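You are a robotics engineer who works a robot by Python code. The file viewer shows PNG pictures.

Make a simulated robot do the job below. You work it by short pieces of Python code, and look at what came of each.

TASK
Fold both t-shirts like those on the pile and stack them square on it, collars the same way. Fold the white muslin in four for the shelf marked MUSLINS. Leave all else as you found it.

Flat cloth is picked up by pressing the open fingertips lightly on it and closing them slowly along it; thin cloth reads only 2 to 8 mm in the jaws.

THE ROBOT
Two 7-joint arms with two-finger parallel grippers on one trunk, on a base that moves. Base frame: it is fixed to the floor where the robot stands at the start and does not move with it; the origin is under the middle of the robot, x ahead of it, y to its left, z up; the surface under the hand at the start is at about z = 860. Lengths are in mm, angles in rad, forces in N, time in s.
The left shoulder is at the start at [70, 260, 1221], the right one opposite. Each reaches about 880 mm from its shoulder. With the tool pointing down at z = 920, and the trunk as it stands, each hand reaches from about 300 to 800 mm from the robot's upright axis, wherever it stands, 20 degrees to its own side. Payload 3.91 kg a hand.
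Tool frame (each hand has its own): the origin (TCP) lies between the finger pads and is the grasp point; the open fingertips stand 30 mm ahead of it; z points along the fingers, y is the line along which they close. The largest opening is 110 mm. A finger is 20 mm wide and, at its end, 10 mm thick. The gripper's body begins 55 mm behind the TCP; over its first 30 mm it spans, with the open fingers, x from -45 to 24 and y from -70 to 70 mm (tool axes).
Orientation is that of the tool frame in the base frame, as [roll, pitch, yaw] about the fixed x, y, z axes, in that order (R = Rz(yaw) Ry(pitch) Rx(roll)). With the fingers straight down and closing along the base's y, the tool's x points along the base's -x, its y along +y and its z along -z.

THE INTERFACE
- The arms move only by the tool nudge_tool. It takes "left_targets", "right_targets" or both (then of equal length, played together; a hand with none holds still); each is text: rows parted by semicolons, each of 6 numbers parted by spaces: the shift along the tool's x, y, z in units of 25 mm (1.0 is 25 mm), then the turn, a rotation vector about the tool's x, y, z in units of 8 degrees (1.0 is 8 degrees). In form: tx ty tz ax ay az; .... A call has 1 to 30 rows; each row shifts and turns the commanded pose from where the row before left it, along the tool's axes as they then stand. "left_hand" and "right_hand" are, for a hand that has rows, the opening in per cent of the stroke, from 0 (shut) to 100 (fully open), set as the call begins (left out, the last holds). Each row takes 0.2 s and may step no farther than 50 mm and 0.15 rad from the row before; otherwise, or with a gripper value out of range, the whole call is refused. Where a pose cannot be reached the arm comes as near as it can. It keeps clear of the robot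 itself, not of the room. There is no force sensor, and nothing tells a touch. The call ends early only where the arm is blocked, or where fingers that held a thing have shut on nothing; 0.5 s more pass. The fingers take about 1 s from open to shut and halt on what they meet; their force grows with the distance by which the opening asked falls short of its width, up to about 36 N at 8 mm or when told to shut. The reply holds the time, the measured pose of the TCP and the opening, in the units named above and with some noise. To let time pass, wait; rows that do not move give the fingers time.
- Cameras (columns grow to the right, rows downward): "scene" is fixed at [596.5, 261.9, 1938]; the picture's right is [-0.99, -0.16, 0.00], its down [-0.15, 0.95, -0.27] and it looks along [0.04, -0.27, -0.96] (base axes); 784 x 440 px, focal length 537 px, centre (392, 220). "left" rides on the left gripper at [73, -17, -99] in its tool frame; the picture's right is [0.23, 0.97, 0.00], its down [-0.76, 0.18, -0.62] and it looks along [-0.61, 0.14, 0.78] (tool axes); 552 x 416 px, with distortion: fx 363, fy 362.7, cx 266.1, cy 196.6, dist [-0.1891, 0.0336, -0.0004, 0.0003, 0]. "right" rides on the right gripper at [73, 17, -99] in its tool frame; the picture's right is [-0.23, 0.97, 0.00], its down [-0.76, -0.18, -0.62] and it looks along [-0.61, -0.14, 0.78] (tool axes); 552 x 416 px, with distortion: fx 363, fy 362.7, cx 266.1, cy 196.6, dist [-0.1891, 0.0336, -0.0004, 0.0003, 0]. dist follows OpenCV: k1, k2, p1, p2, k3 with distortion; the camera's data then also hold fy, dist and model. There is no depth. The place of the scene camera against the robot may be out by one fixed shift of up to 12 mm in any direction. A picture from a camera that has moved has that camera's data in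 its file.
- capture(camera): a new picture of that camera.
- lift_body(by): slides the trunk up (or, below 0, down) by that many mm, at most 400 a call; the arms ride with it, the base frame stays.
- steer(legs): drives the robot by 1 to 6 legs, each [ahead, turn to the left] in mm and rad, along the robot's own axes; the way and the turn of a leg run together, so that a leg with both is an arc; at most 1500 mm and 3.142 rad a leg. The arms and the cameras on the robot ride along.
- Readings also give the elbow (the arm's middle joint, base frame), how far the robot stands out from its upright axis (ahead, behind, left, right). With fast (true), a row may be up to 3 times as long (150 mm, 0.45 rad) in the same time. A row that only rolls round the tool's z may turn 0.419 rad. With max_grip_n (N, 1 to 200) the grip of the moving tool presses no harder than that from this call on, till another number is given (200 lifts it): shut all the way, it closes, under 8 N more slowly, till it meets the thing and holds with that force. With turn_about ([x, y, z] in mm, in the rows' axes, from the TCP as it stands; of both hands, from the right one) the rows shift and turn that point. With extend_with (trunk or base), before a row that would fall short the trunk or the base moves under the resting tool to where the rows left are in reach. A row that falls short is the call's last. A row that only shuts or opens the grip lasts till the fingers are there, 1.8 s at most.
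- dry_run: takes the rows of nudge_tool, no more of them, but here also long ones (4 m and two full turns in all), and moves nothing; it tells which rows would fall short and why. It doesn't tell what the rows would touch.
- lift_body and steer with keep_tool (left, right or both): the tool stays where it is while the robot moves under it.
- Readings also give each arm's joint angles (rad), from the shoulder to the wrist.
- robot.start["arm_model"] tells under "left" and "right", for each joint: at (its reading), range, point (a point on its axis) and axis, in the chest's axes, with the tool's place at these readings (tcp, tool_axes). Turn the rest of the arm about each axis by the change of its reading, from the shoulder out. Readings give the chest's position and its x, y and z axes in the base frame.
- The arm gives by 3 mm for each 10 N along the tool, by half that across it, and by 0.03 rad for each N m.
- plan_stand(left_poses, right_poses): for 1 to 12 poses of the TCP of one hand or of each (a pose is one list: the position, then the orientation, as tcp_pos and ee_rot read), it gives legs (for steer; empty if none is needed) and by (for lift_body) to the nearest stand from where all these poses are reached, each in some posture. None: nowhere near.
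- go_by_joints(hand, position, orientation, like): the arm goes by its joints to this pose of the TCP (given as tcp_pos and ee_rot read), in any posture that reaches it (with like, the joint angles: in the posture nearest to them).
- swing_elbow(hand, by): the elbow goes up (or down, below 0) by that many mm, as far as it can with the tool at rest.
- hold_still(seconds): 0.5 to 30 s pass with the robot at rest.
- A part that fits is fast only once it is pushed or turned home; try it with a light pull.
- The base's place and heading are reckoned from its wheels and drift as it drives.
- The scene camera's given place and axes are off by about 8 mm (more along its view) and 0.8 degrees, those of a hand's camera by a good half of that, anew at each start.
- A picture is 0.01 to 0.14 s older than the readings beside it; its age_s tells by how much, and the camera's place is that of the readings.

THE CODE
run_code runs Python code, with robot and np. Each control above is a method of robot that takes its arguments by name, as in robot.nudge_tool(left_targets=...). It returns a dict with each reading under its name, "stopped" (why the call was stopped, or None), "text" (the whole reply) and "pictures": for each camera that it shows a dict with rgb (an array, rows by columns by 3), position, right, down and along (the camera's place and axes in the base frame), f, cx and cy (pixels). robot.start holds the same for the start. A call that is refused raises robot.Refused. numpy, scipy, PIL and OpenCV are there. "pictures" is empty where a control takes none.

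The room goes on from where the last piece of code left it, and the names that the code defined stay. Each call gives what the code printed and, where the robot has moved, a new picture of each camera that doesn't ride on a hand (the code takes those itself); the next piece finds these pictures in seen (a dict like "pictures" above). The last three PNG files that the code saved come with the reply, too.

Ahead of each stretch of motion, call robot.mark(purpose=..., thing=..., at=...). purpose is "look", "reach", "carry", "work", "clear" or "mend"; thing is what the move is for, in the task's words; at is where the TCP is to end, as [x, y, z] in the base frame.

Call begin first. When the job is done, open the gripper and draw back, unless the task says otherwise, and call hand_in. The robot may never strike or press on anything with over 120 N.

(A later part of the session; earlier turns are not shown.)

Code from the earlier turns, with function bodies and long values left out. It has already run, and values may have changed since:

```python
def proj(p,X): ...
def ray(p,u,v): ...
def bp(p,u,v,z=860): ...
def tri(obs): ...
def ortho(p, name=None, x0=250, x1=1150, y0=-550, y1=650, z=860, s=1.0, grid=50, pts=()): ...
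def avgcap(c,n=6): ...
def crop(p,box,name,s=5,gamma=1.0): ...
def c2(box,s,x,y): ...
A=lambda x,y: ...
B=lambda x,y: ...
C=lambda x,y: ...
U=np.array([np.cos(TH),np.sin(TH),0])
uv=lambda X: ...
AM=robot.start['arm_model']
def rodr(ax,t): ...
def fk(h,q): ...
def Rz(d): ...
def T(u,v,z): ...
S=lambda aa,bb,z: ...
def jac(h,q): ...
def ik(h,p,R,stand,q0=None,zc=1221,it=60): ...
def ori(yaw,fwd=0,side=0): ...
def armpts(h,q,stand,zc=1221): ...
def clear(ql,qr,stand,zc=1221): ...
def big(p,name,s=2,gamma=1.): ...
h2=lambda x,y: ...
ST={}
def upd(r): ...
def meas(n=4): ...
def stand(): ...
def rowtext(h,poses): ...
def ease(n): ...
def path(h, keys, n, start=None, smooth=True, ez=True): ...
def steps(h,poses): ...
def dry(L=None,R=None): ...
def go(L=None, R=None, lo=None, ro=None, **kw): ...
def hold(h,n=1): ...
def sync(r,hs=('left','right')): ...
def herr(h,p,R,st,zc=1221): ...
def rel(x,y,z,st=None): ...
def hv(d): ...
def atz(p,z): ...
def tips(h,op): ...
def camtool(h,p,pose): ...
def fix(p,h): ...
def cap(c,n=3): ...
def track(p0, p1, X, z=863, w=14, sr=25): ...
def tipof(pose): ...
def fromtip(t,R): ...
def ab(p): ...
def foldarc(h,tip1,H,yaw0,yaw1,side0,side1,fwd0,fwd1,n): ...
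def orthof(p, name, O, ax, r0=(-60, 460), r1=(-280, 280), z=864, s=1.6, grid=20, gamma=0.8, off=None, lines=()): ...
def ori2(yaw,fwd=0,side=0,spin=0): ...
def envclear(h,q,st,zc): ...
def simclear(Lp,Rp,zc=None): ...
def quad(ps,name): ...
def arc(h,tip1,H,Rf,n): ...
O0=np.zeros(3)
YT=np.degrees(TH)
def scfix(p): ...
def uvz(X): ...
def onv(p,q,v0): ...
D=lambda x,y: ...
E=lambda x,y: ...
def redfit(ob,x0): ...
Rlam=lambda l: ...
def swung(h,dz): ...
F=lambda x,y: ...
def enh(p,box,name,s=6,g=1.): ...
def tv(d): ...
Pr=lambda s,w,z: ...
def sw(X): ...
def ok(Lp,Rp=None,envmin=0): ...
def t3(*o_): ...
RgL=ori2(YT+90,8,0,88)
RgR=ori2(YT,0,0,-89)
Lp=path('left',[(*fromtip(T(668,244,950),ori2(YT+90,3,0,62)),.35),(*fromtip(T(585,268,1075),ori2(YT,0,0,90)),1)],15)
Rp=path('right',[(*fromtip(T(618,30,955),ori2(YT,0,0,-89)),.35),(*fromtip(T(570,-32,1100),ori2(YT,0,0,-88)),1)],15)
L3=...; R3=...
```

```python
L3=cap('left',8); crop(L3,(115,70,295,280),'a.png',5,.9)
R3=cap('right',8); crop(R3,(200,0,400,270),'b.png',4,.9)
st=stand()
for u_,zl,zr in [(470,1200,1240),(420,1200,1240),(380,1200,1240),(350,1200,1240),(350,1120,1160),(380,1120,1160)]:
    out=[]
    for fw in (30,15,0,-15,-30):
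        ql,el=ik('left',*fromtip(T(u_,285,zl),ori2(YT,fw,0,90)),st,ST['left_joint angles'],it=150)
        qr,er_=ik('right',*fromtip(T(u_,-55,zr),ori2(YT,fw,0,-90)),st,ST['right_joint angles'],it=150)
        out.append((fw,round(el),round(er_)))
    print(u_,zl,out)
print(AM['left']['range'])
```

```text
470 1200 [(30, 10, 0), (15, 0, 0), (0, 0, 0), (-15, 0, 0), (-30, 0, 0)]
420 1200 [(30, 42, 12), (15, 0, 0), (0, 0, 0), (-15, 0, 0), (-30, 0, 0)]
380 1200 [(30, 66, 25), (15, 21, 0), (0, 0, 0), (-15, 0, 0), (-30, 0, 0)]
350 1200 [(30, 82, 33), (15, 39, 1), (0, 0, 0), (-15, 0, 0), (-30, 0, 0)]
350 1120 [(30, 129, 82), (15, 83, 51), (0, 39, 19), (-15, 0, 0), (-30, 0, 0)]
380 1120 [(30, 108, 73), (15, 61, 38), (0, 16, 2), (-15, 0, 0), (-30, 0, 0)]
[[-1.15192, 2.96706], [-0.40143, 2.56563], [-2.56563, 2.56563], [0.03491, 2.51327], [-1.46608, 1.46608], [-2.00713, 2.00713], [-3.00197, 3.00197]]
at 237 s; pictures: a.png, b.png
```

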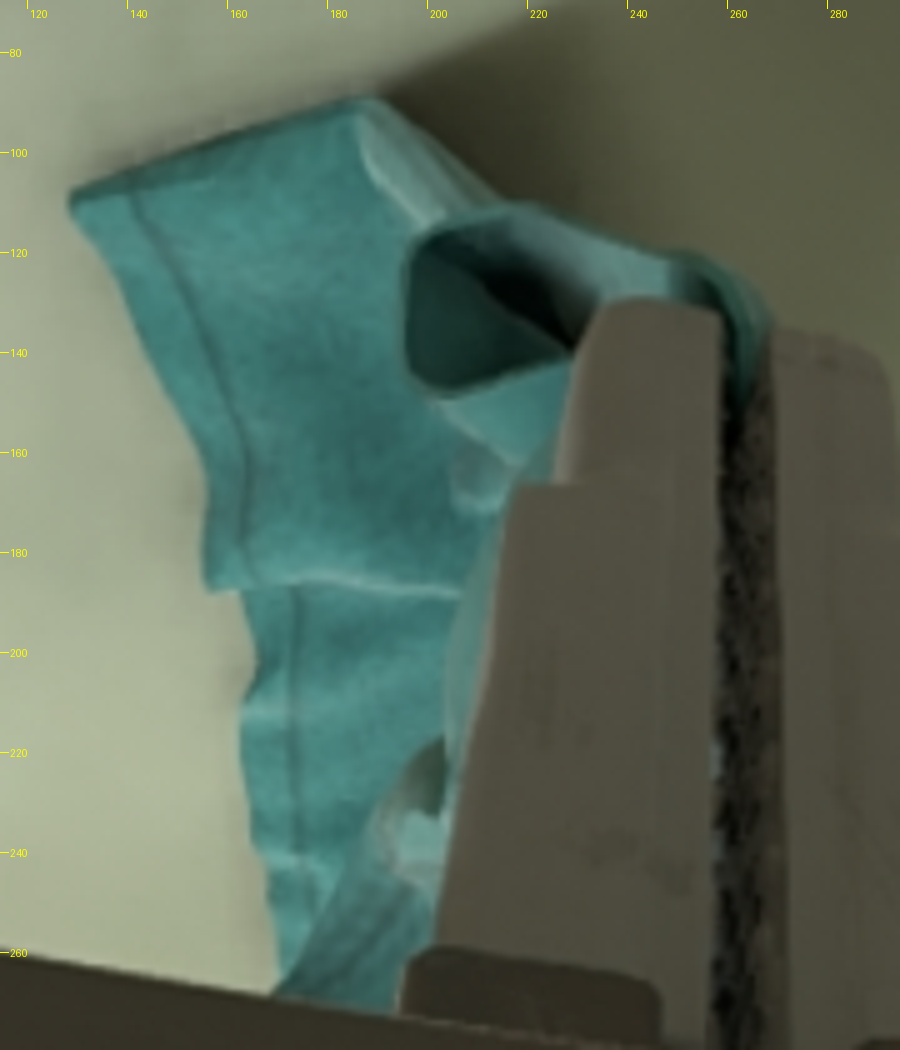

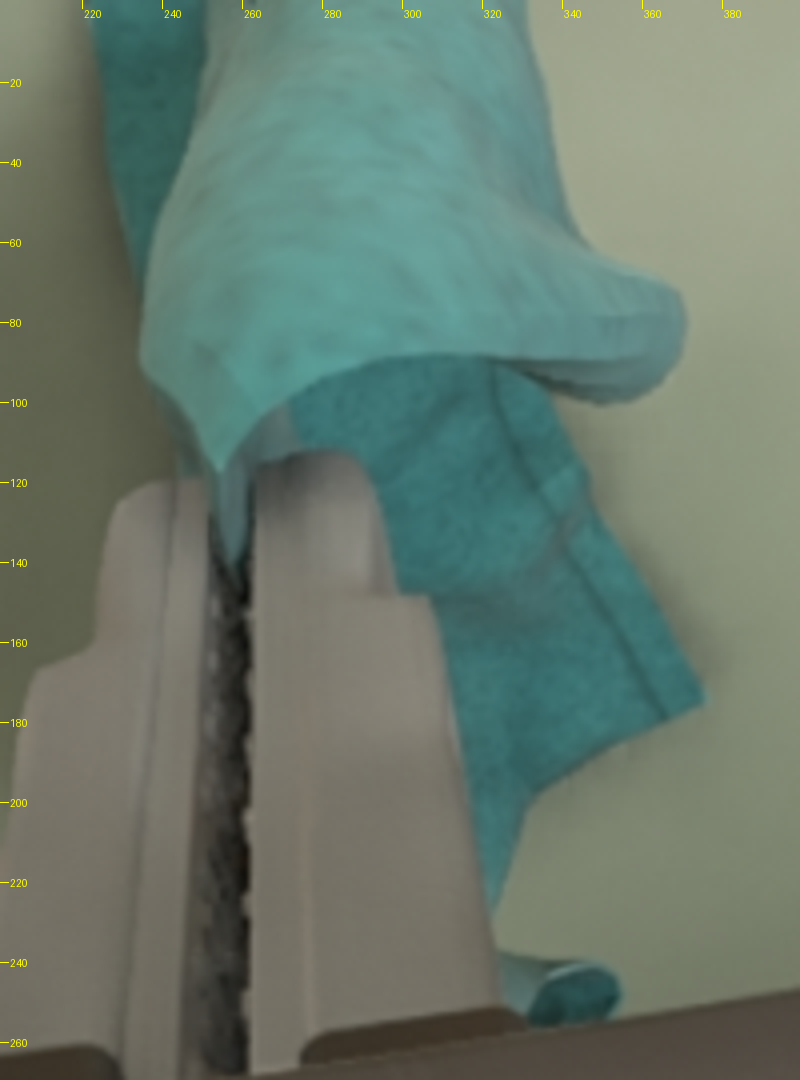

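```python
KK=[(520,1185,-5,.33),(420,1225,-12,.62),(345,1195,-20,.86),(335,1160,-22,1)]
Lp=path('left',[(*fromtip(T(u_,287,z_-2),ori2(YT,fw,0,90)),t_) for u_,z_,fw,t_ in KK],17)
Rp=path('right',[(*fromtip(T(u_,-55,z_+18),ori2(YT,fw,0,-90)),t_) for u_,z_,fw,t_ in KK],17)
if ok(Lp,Rp,envmin=10):
    robot.mark(purpose='work',thing='teal t-shirt',at=list(Lp[-1][0]))
    r=go(Lp,Rp)
    L3=cap('left',4); R3=cap('right',4); quad([L3,R3],'a.png')
    Sc=cap('scene',4); crop(Sc,(440,100,700,400),'c.png',3,.6)
```

```text
clear 199 at 0 ikerr 0 0 env {} qend [ 2.39  0.62 -1.71  2.42 -1.1   1.06  1.9 ] [ 2.27  0.51 -1.43  2.42 -0.98  1.05  2.43]
L steps [29.06  0.04]
R steps [29.81  0.04]
every row is in reach
left at [408.2, 185.2, 1184.8] err [-1.8  0.5 -1. ] [ 1. -6.  4.] open 2.6 q [2.461, 0.604, -1.813, 2.429, -1.009, 1.044, 1.92] elb [338. 536.] 1472.0
right at [319.4, -145.3, 1206.2] err [ 0.2 -0.3  0.4] [ 4. -1. -0.] open 2.5 q [2.347, 0.529, -1.545, 2.416, -0.895, 1.049, 2.403] elb [ 443. -332.] 1462.0
at 242 s; pictures: scene, a.png, c.png
```

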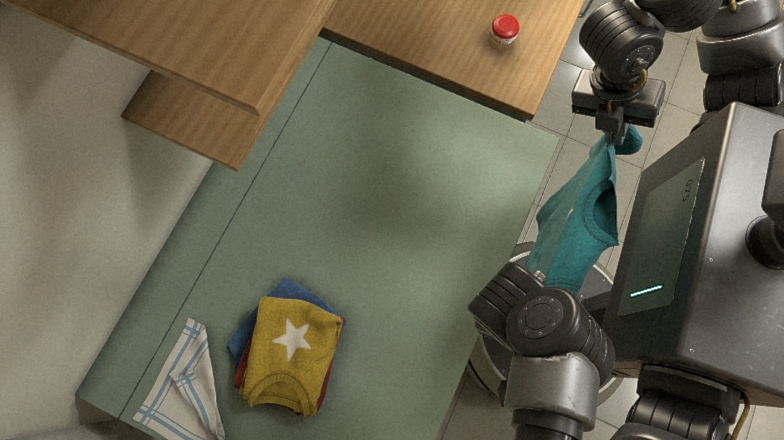

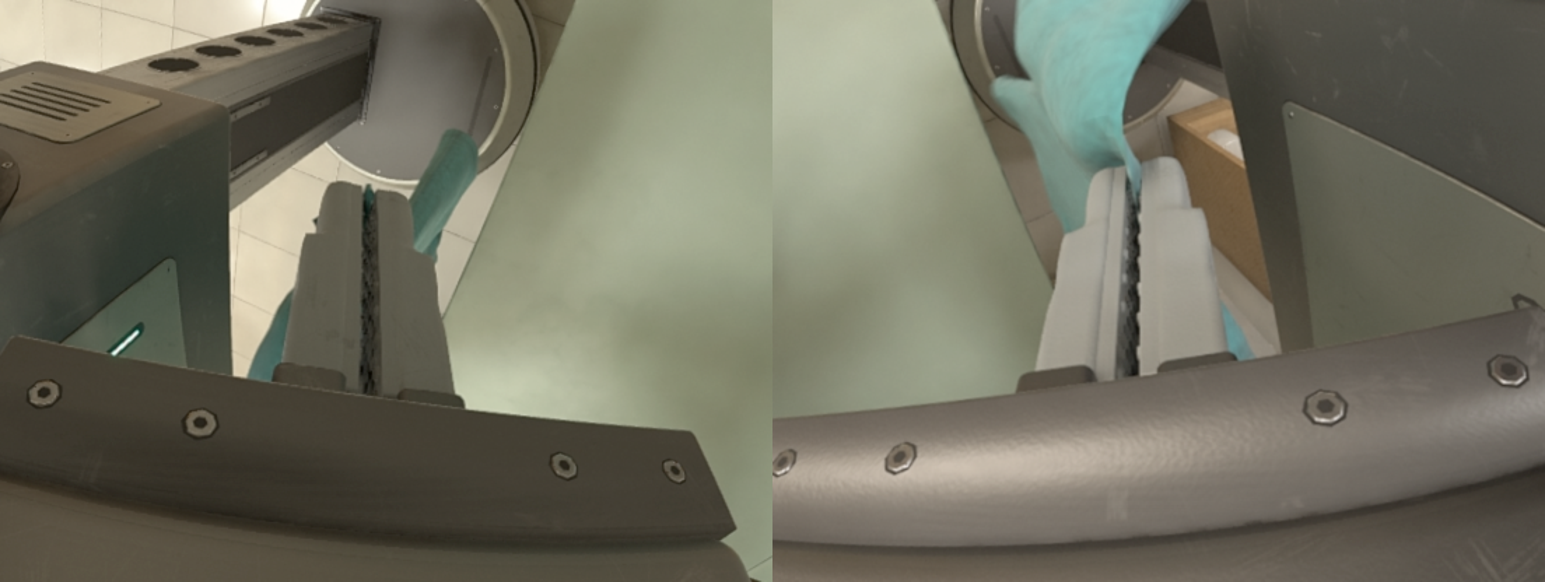

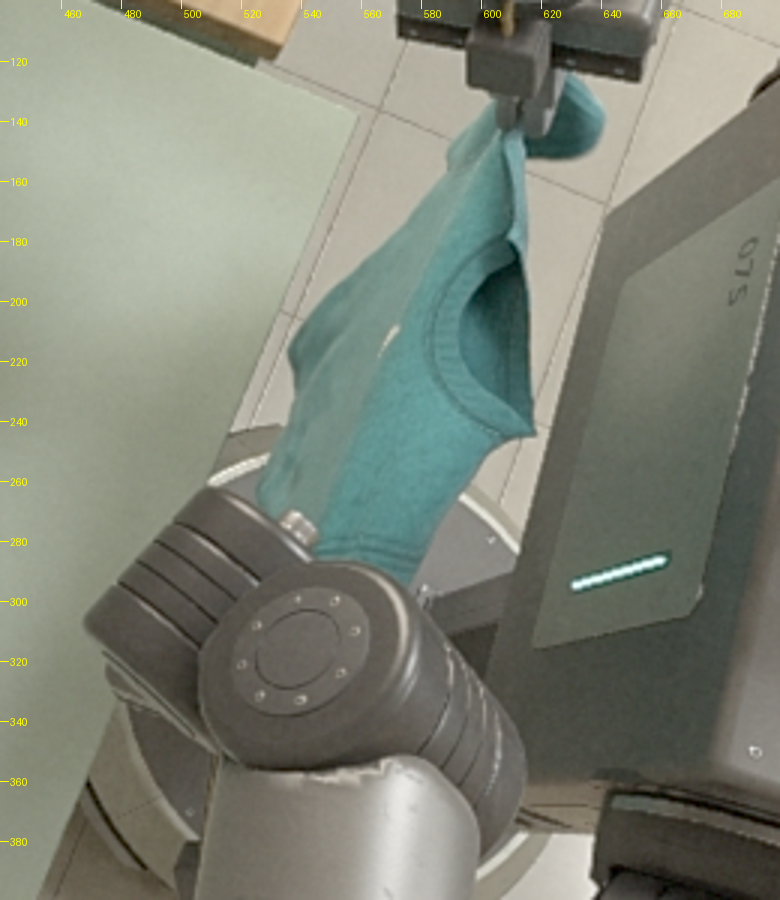

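```python
KR=[(425,-55,1112,-22,.2),(560,-56,1005,-18,.5),(690,-57,925,-8,.8),(772,-57,878,2,1)]
KL=[(417,287,1090,-22,.2),(533,288,985,-20,.5),(645,289,915,-14,.8),(722,289,876,-10,1)]
Lp=path('left',[(*fromtip(T(u_,v_,z_),ori2(YT,fw,0,90)),t_) for u_,v_,z_,fw,t_ in KL],22)
Rp=path('right',[(*fromtip(T(u_,v_,z_),ori2(YT,fw,0,-90)),t_) for u_,v_,z_,fw,t_ in KR],22)
if ok(Lp,Rp,envmin=8):
    robot.mark(purpose='work',thing='teal t-shirt',at=list(Lp[-1][0]))
    r=go(Lp,Rp)
    L3=cap('left',4); R3=cap('right',4); quad([L3,R3],'a.png')
    Sc=cap('scene',6); orthof(Sc,'c.png',O0,U,r0=(360,880),r1=(-220,340),z=866,s=1.9,gamma=.6)
```

```text
clear 189 at 21 ikerr 0 0 env {'r_low': (38, 21), 'l_low': (48, 21)} qend [ 1.7  -0.05 -2.55  0.79 -0.99  0.88  0.86] [ 1.75  0.1  -2.34  1.05 -0.95  0.48  1.14]
L steps [29.6   0.02]
R steps [32.4   0.04]
every row is in reach
left at [776.8, 87.2, 904.7] err [-1.   1.7 -0.8] [1. 3. 4.] open 2.6 q [1.665, -0.058, -2.473, 0.703, -1.124, 0.848, 0.752] elb [522. 320.] 1230.0
right at [728.4, -260.5, 908.3] err [ 0.3 -0.8  0.3] [2. 1. 2.] open 2.5 q [1.7, 0.122, -2.203, 0.981, -1.086, 0.412, 1.016] elb [ 565. -178.] 1250.0
at 248 s; pictures: scene, a.png, c.png
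```

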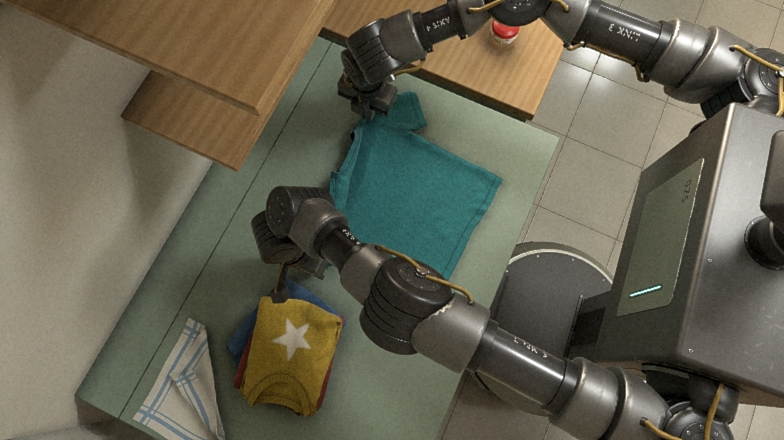

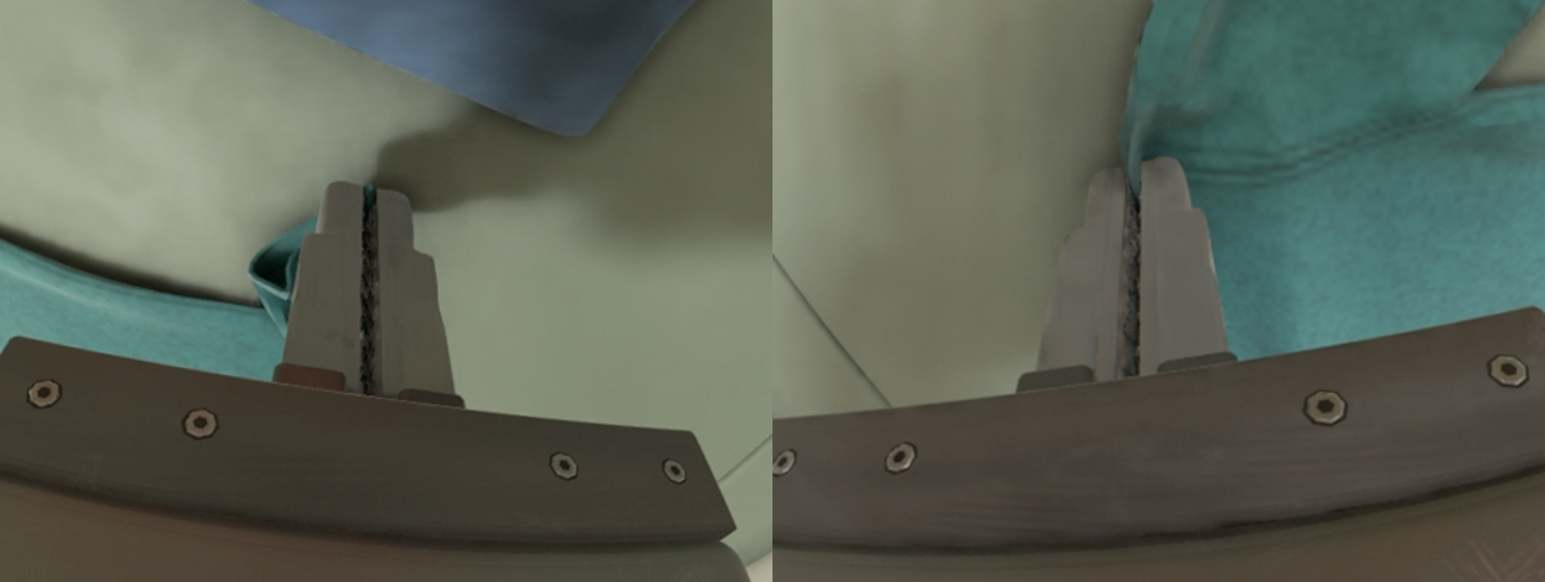

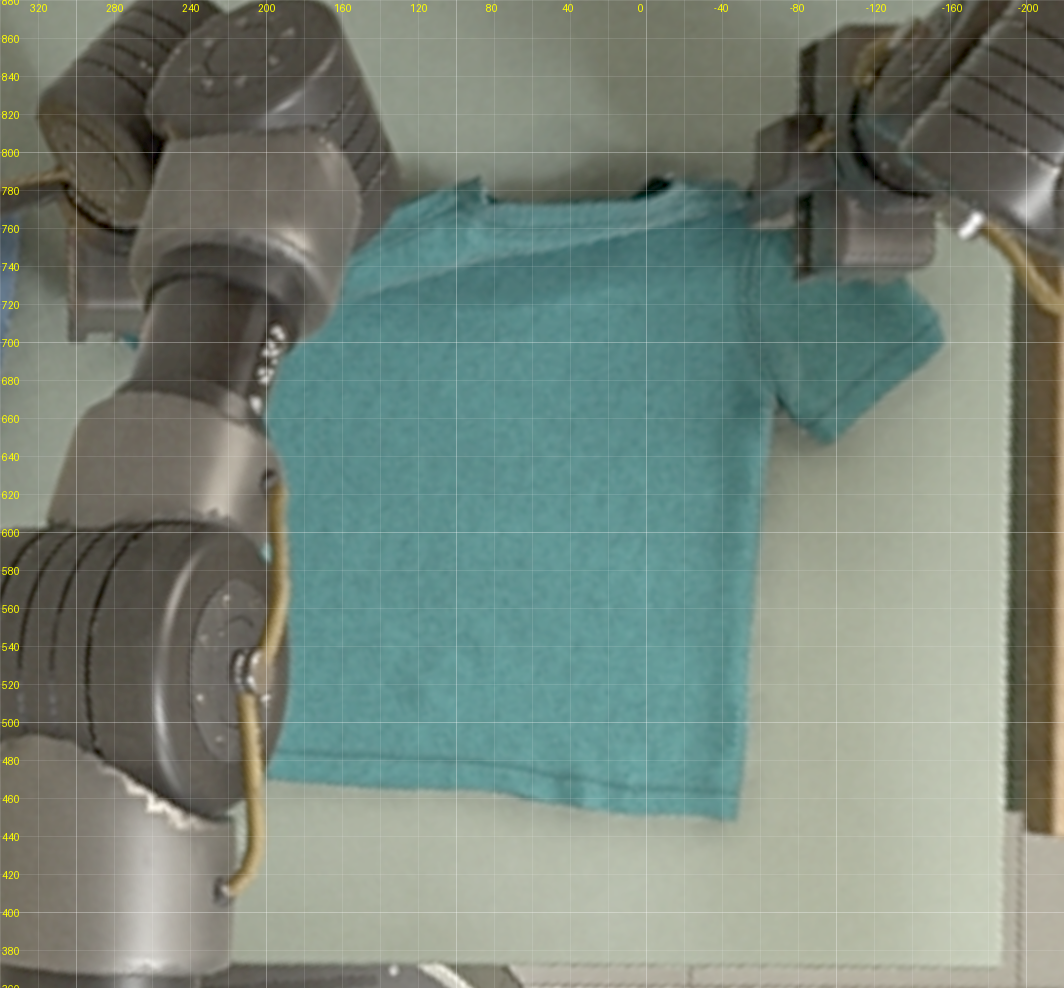

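```python
Rp=hold('right',2)+path('right',[(*fromtip(T(790,-57,872),ori2(YT,6,0,-90)),.16),(*fromtip(T(796,-55,900),ori2(YT,8,0,-90)),.3),(*fromtip(T(730,-25,985),ori2(YT,4,0,-86)),.6),(*fromtip(T(590,50,1030),ori2(YT,0,0,-70)),1)],16)
Lp=path('left',[fromtip(T(726,283,871),ori2(YT,-10,0,90))],4); Lp=Lp+[Lp[-1]]*14
if ok(Lp,Rp,envmin=8):
    robot.mark(purpose='clear',thing='teal t-shirt',at=list(Rp[-1][0]))
    r=go(Lp,Rp,ro=28)
    L3=cap('left',4); R3=cap('right',4); big(R3,'a.png',2,.8); big(L3,'b.png',2,.8)
    Sc=cap('scene',6); orthof(Sc,'c.png',O0,U,r0=(360,880),r1=(-220,340),z=866,s=1.9,gamma=.6)
```

```text
clear 111 at 17 ikerr 0 0 env {'l_low': (42, 0), 'r_low': (21, 8)} qend [ 1.64 -0.09 -2.52  0.65 -1.1   0.89  0.75] [ 2.02  0.13 -1.87  1.75 -1.26  0.4   1.36]
L steps [2.65 0.  ]
R steps [34.15  0.05]
every row is in reach
left at [779.2, 80.3, 900.0] err [-0.9  1.6 -0.5] [3. 2. 4.] open 2.6 q [1.639, -0.094, -2.527, 0.641, -1.1, 0.901, 0.757] elb [521. 307.] 1221.0
right at [582.2, -109.3, 1060.3] err [ 0.1 -0.8  0.3] [-0.  1.  1.] open 28.6 q [2.044, 0.124, -1.915, 1.754, -1.208, 0.41, 1.361] elb [ 528. -178.] 1385.0
at 252 s; pictures: scene, a.png, b.png, c.png
```

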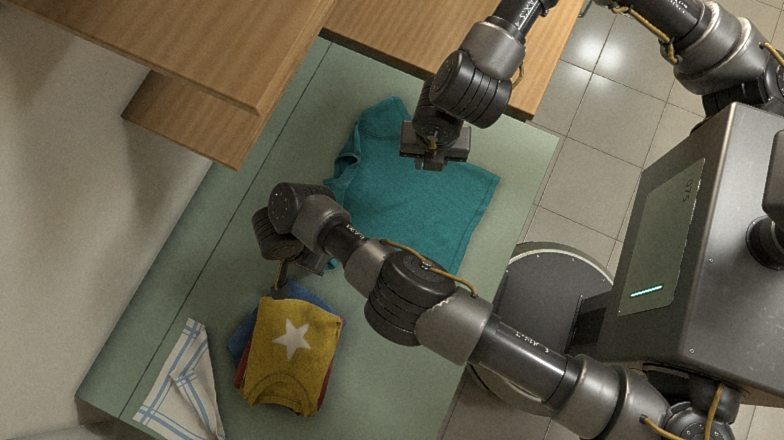

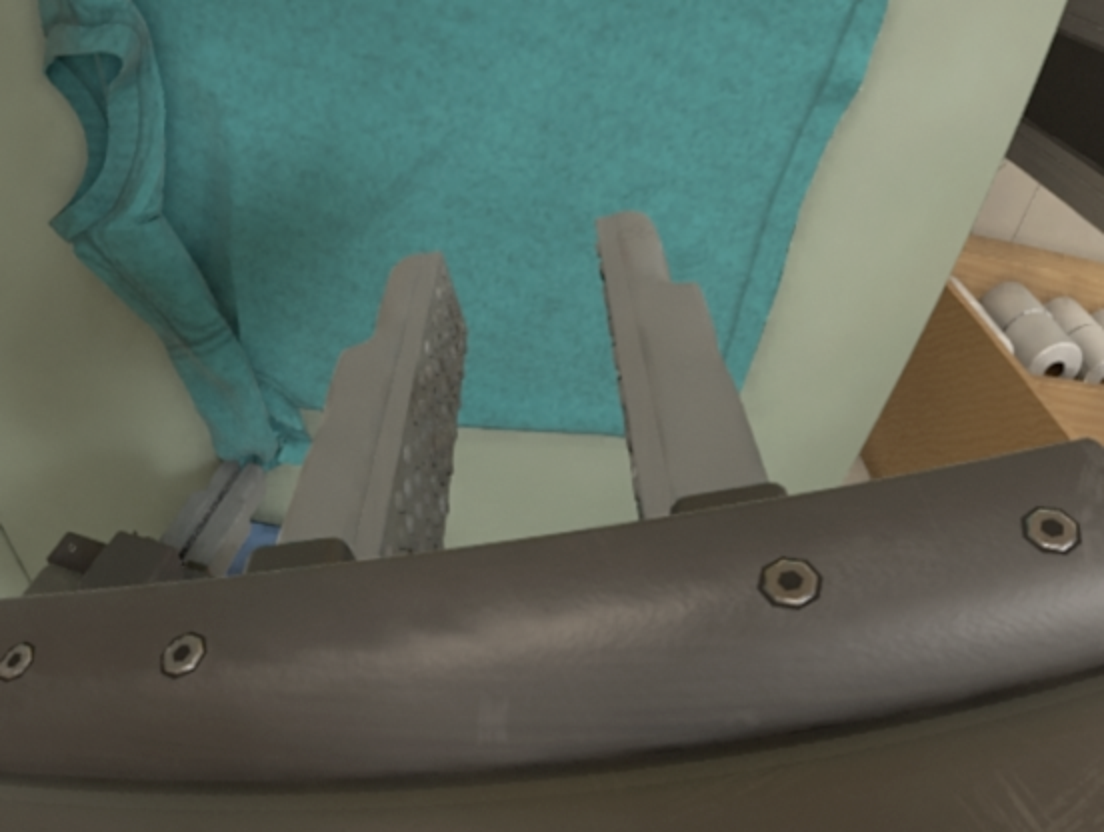

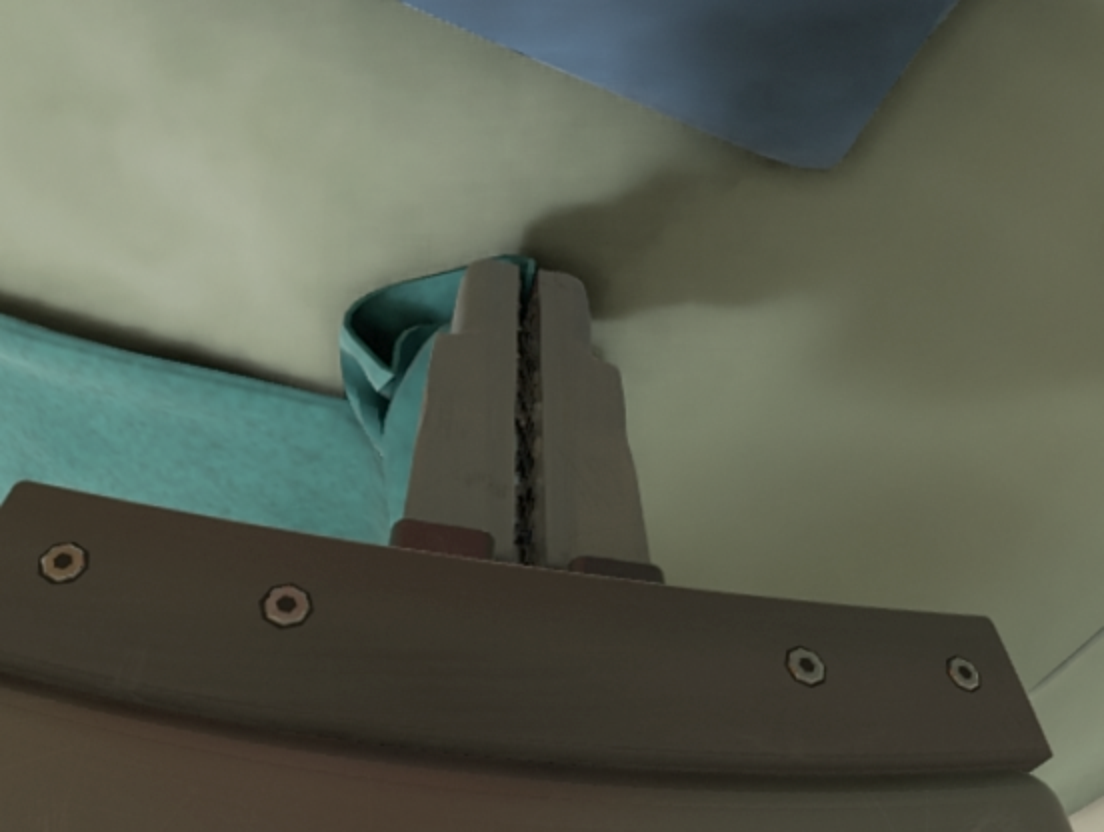

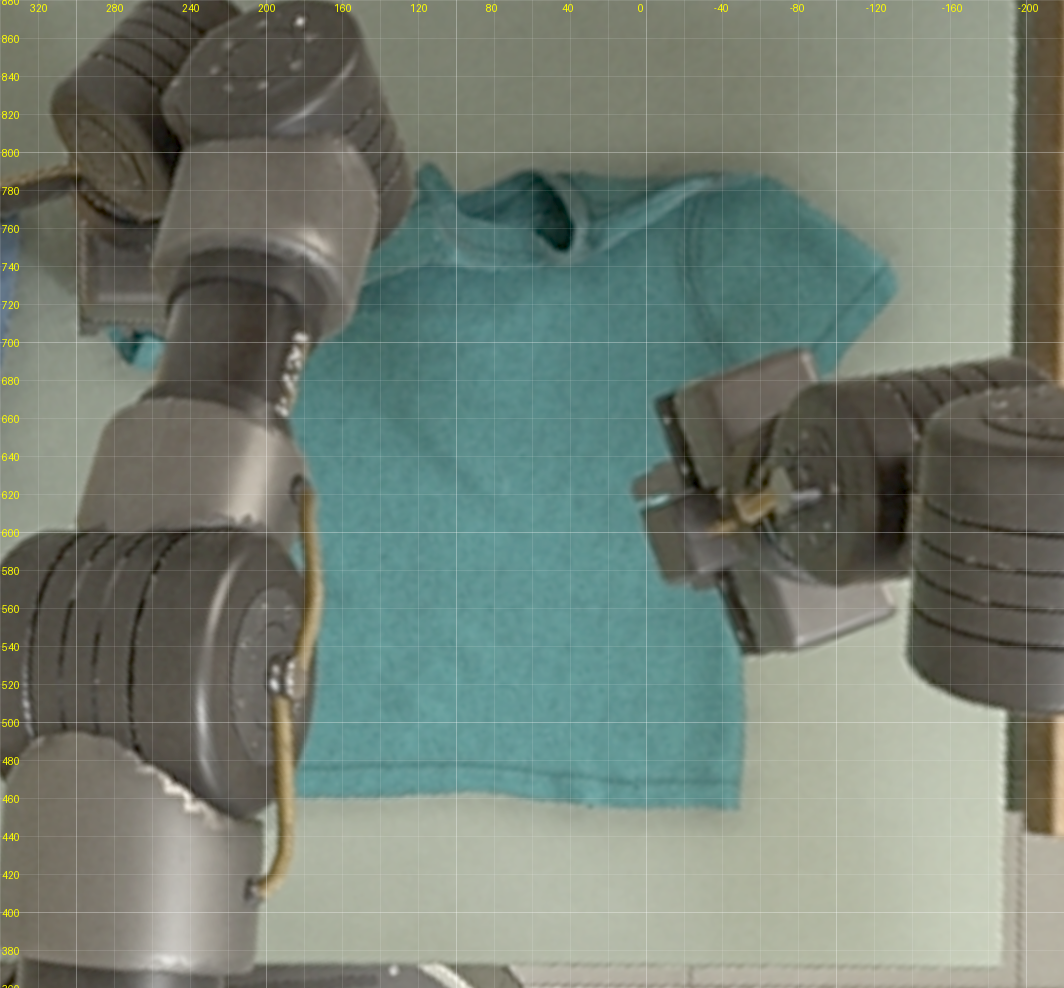

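```python
R3=cap('right',8)
orthof(R3,'a.png',O0,U,r0=(420,840),r1=(-20,340),z=868,s=2.6,gamma=.8)
crop(R3,(0,0,200,260),'b.png',4,.9)
Sc=cap('scene',10); crop(Sc,(310,90,420,210),'c.png',8,.6)
```

```text
at 252 s; pictures: a.png, b.png, c.png
```

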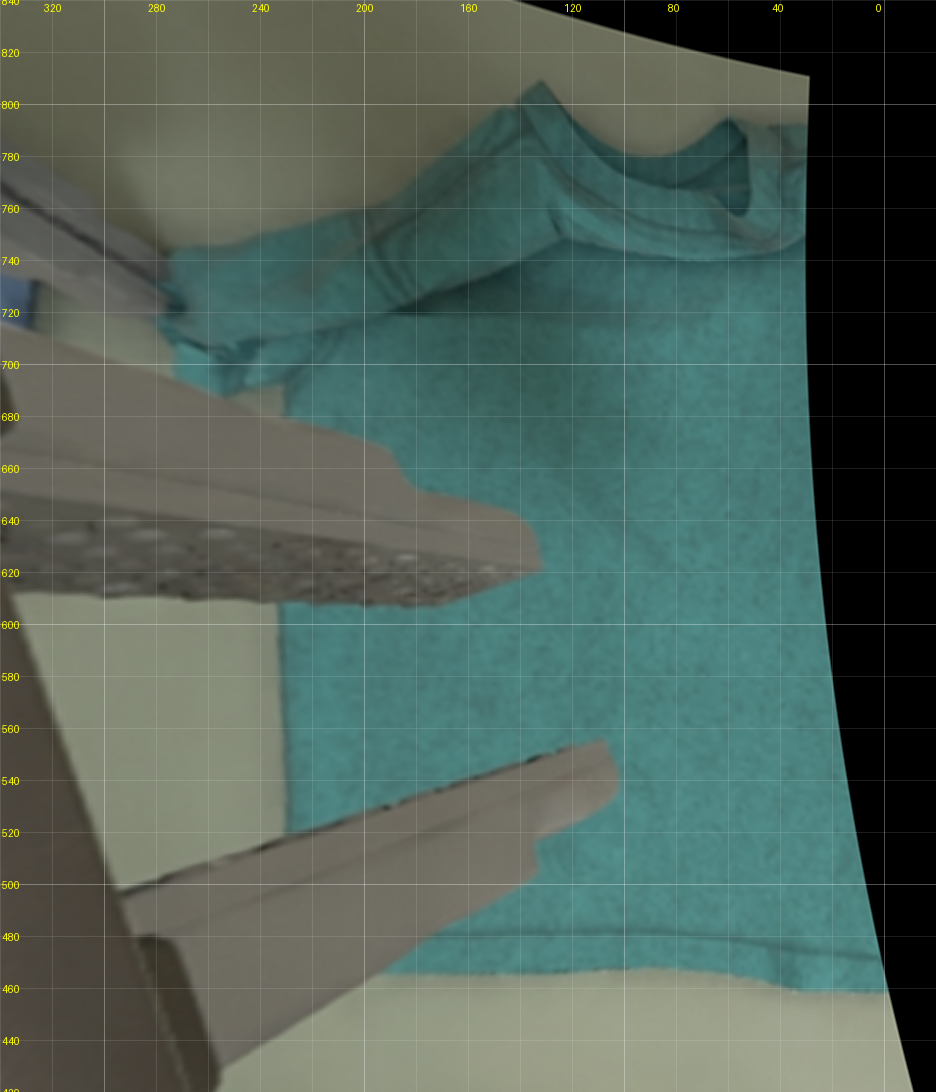

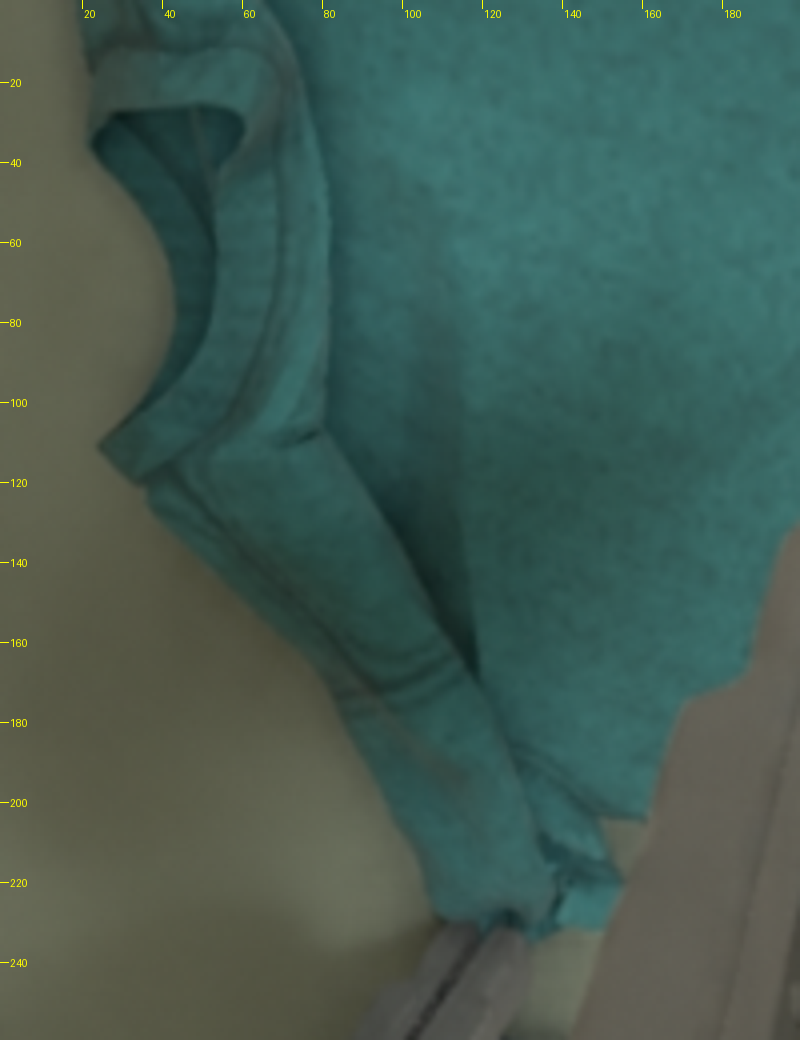

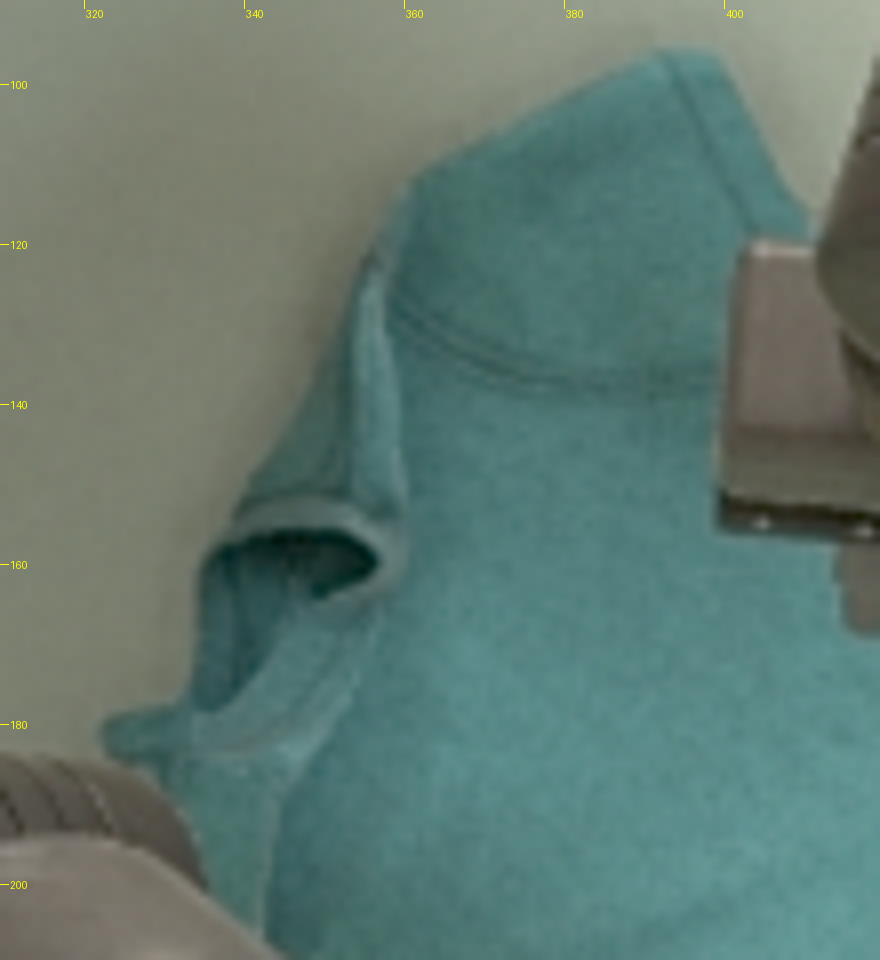

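```python
Rs=ori2(YT,30,0,0)
Rp=path('right',[(*fromtip(T(655,72,950),ori2(YT,16,0,-28)),.25),(*fromtip(T(705,84,882),ori2(YT,27,0,-2)),.48),(*fromtip(T(730,86,873),Rs),.56),(*fromtip(T(800,87,873),Rs),.76),(*fromtip(T(858,88,873),ori2(YT,33,0,0)),1)],24)
Lp=hold('left',11)+path('left',[fromtip(T(772,304,879),ori2(YT,2,0,90))],13)
if ok(Lp,Rp,envmin=8):
    robot.mark(purpose='work',thing='teal t-shirt',at=list(Rp[-1][0]))
    r=go(Lp,Rp,ro=80)
    L3=cap('left',4); R3=cap('right',4); big(R3,'a.png',2,.8); big(L3,'b.png',2,.8)
    Sc=cap('scene',6); orthof(Sc,'c.png',O0,U,r0=(400,920),r1=(-220,340),z=866,s=1.9,gamma=.6)
```

```text
clear 82 at 15 ikerr 0 0 env {'l_low': (39, 17), 'r_low': (89, 23)} qend [ 1.67  0.02 -2.36  0.74 -1.02  0.6   0.78] [ 1.66 -0.23 -2.5   0.85 -0.72  0.07 -0.15]
L steps [4.48 0.02]
R steps [19.99  0.14]
every row is in reach
left at [823.3, 89.9, 908.3] err [-0.7  1.5 -0.7] [-2.  2.  4.] open 2.6 q [1.649, 0.021, -2.299, 0.698, -1.084, 0.572, 0.724] elb [521. 346.] 1230.0
right at [834.6, -139.4, 898.1] err [-0.2 -0.7 -0.1] [ 2.  2. -1.] open 80.4 q [1.562, -0.152, -2.129, 0.759, -0.899, -0.127, -0.454] elb [548. -75.] 1201.0
at 257 s; pictures: scene, a.png, b.png, c.png
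```

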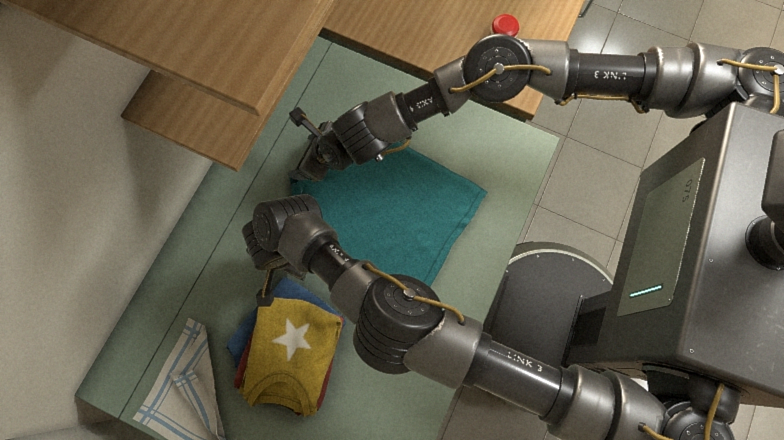

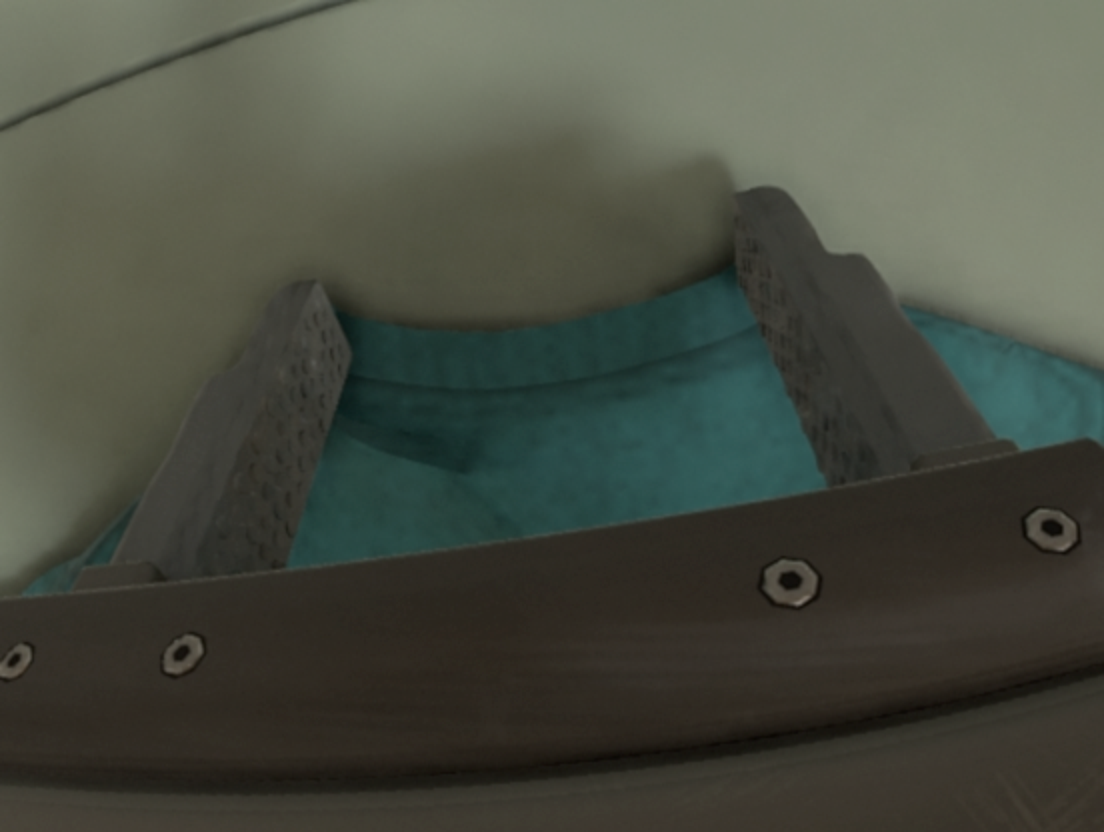

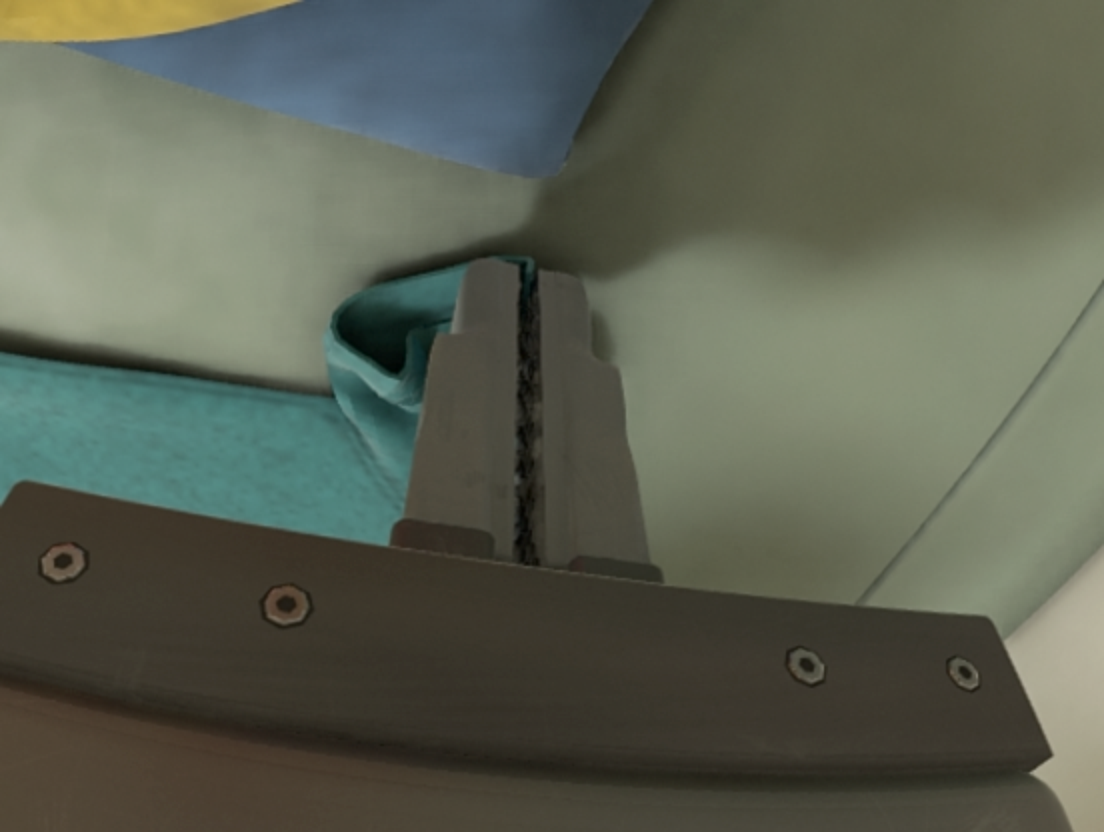

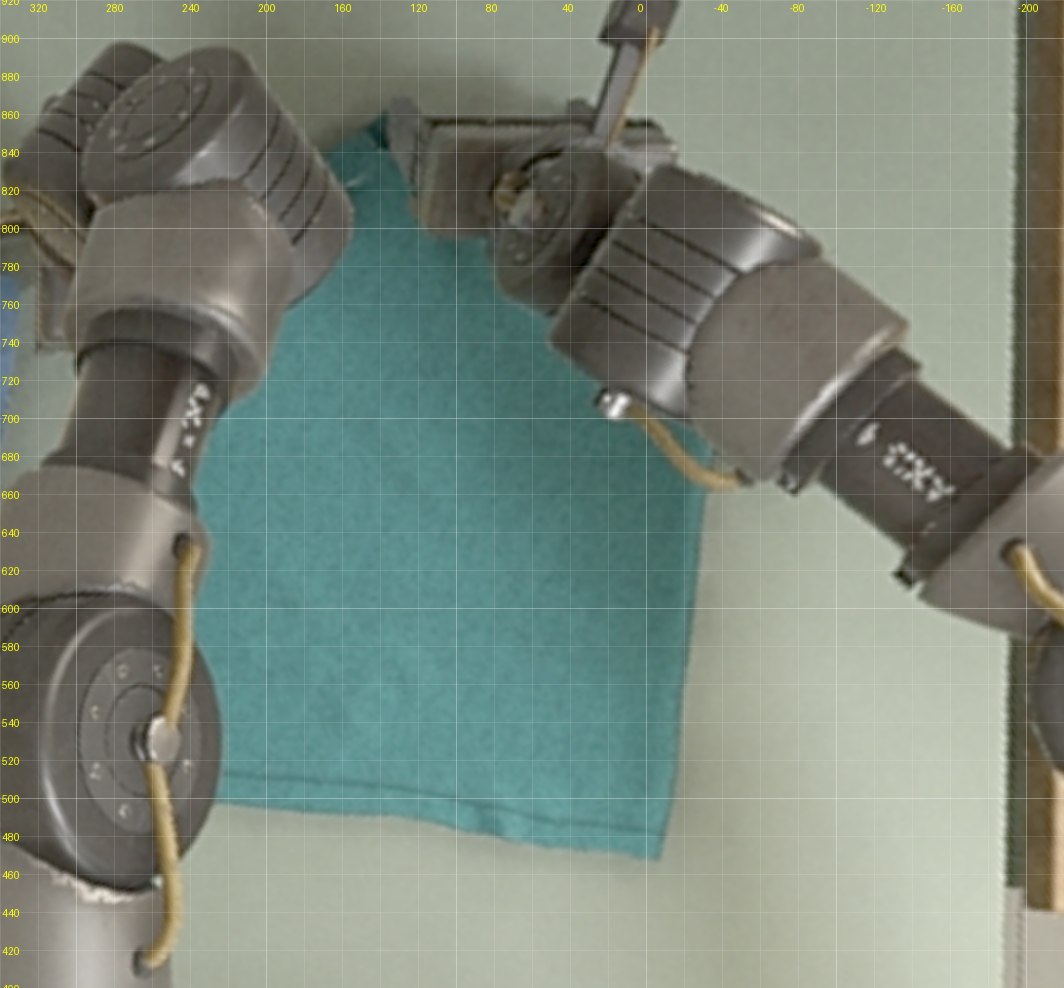

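```python
Lp=hold('left',2)+path('left',[(*fromtip(T(778,308,915),ori2(YT,2,0,86)),.25),(*fromtip(T(765,312,965),ori2(YT,6,0,55)),.62),(*fromtip(T(738,312,985),ori2(YT,8,0,25)),1)],12)
Rp=path('right',[(*fromtip(T(858,86,905),ori2(YT,33,0,0)),.2),(*fromtip(T(730,70,975),ori2(YT,18,0,-6)),.6),(*fromtip(T(560,40,1000),ori2(YT,2,0,-8)),1)],14)
if ok(Lp,Rp,envmin=8):
    robot.mark(purpose='clear',thing='teal t-shirt',at=list(Lp[-1][0]))
    r=go(Lp,Rp,lo=34,ro=40)
    L3=cap('left',6); R3=cap('right',4); big(R3,'a.png',2,.8); big(L3,'b.png',2,.8)
    Sc=cap('scene',6); orthof(Sc,'c.png',O0,U,r0=(400,920),r1=(-220,340),z=866,s=1.9,gamma=.6)
```

```text
clear 88 at 3 ikerr 0 0 env {'l_low': (33, 5), 'r_low': (46, 6)} qend [ 2.01  0.2  -2.38  1.32 -0.88  0.46 -0.05] [ 1.84  0.17 -1.67  1.9  -1.45  0.2   0.39]
L steps [16.18  0.16]
R steps [40.09  0.06]
every row is in reach
STEP too big left [16.18  0.16] 14
at 257 s; pictures: scene
```

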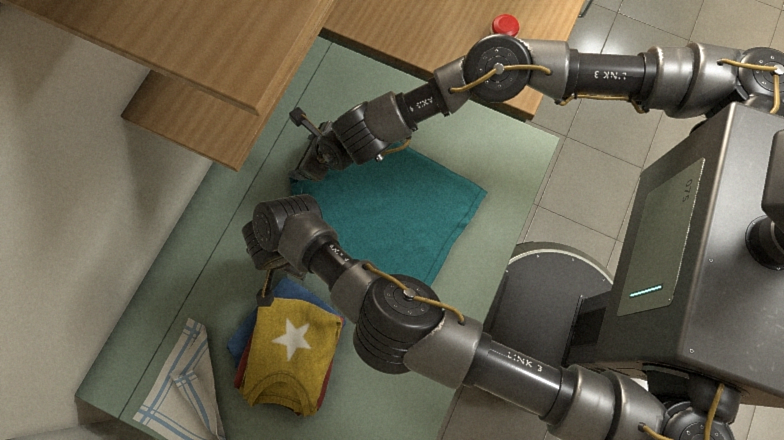

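```python
Lp=hold('left',2)+path('left',[(*fromtip(T(778,308,915),ori2(YT,2,0,84)),.25),(*fromtip(T(765,312,965),ori2(YT,6,0,55)),.62),(*fromtip(T(745,312,980),ori2(YT,8,0,25)),1)],14)
Rp=path('right',[(*fromtip(T(858,86,905),ori2(YT,33,0,0)),.2),(*fromtip(T(730,70,975),ori2(YT,18,0,-6)),.6),(*fromtip(T(560,40,1000),ori2(YT,2,0,-8)),1)],16)
if ok(Lp,Rp,envmin=8):
    robot.mark(purpose='clear',thing='teal t-shirt',at=list(Lp[-1][0]))
    r=go(Lp,Rp,lo=34,ro=40)
    L3=cap('left',6); R3=cap('right',4); big(R3,'a.png',2,.8); big(L3,'b.png',2,.8)
    Sc=cap('scene',6); orthof(Sc,'c.png',O0,U,r0=(400,920),r1=(-220,340),z=866,s=1.9,gamma=.6)
```

```text
clear 88 at 4 ikerr 0 0 env {'l_low': (32, 5), 'r_low': (46, 7)} qend [ 2.    0.18 -2.4   1.28 -0.87  0.48 -0.06] [ 1.84  0.17 -1.67  1.9  -1.45  0.2   0.39]
L steps [14.41  0.12]
R steps [35.23  0.06]
every row is in reach
left at [795.9, 106.0, 1009.7] err [-1.2  1.9 -0. ] [ 2. -2. -0.] open 33.6 q [1.927, 0.229, -2.21, 1.239, -1.061, 0.387, -0.175] elb [493. 420.] 1334.0
right at [548.8, -110.4, 1030.8] err [-0.7 -0.5  0.8] [-4. -2.  1.] open 40.3 q [1.998, 0.15, -1.894, 1.932, -1.199, 0.272, 0.421] elb [ 536. -187.] 1369.0
at 261 s; pictures: scene, a.png, b.png, c.png
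```

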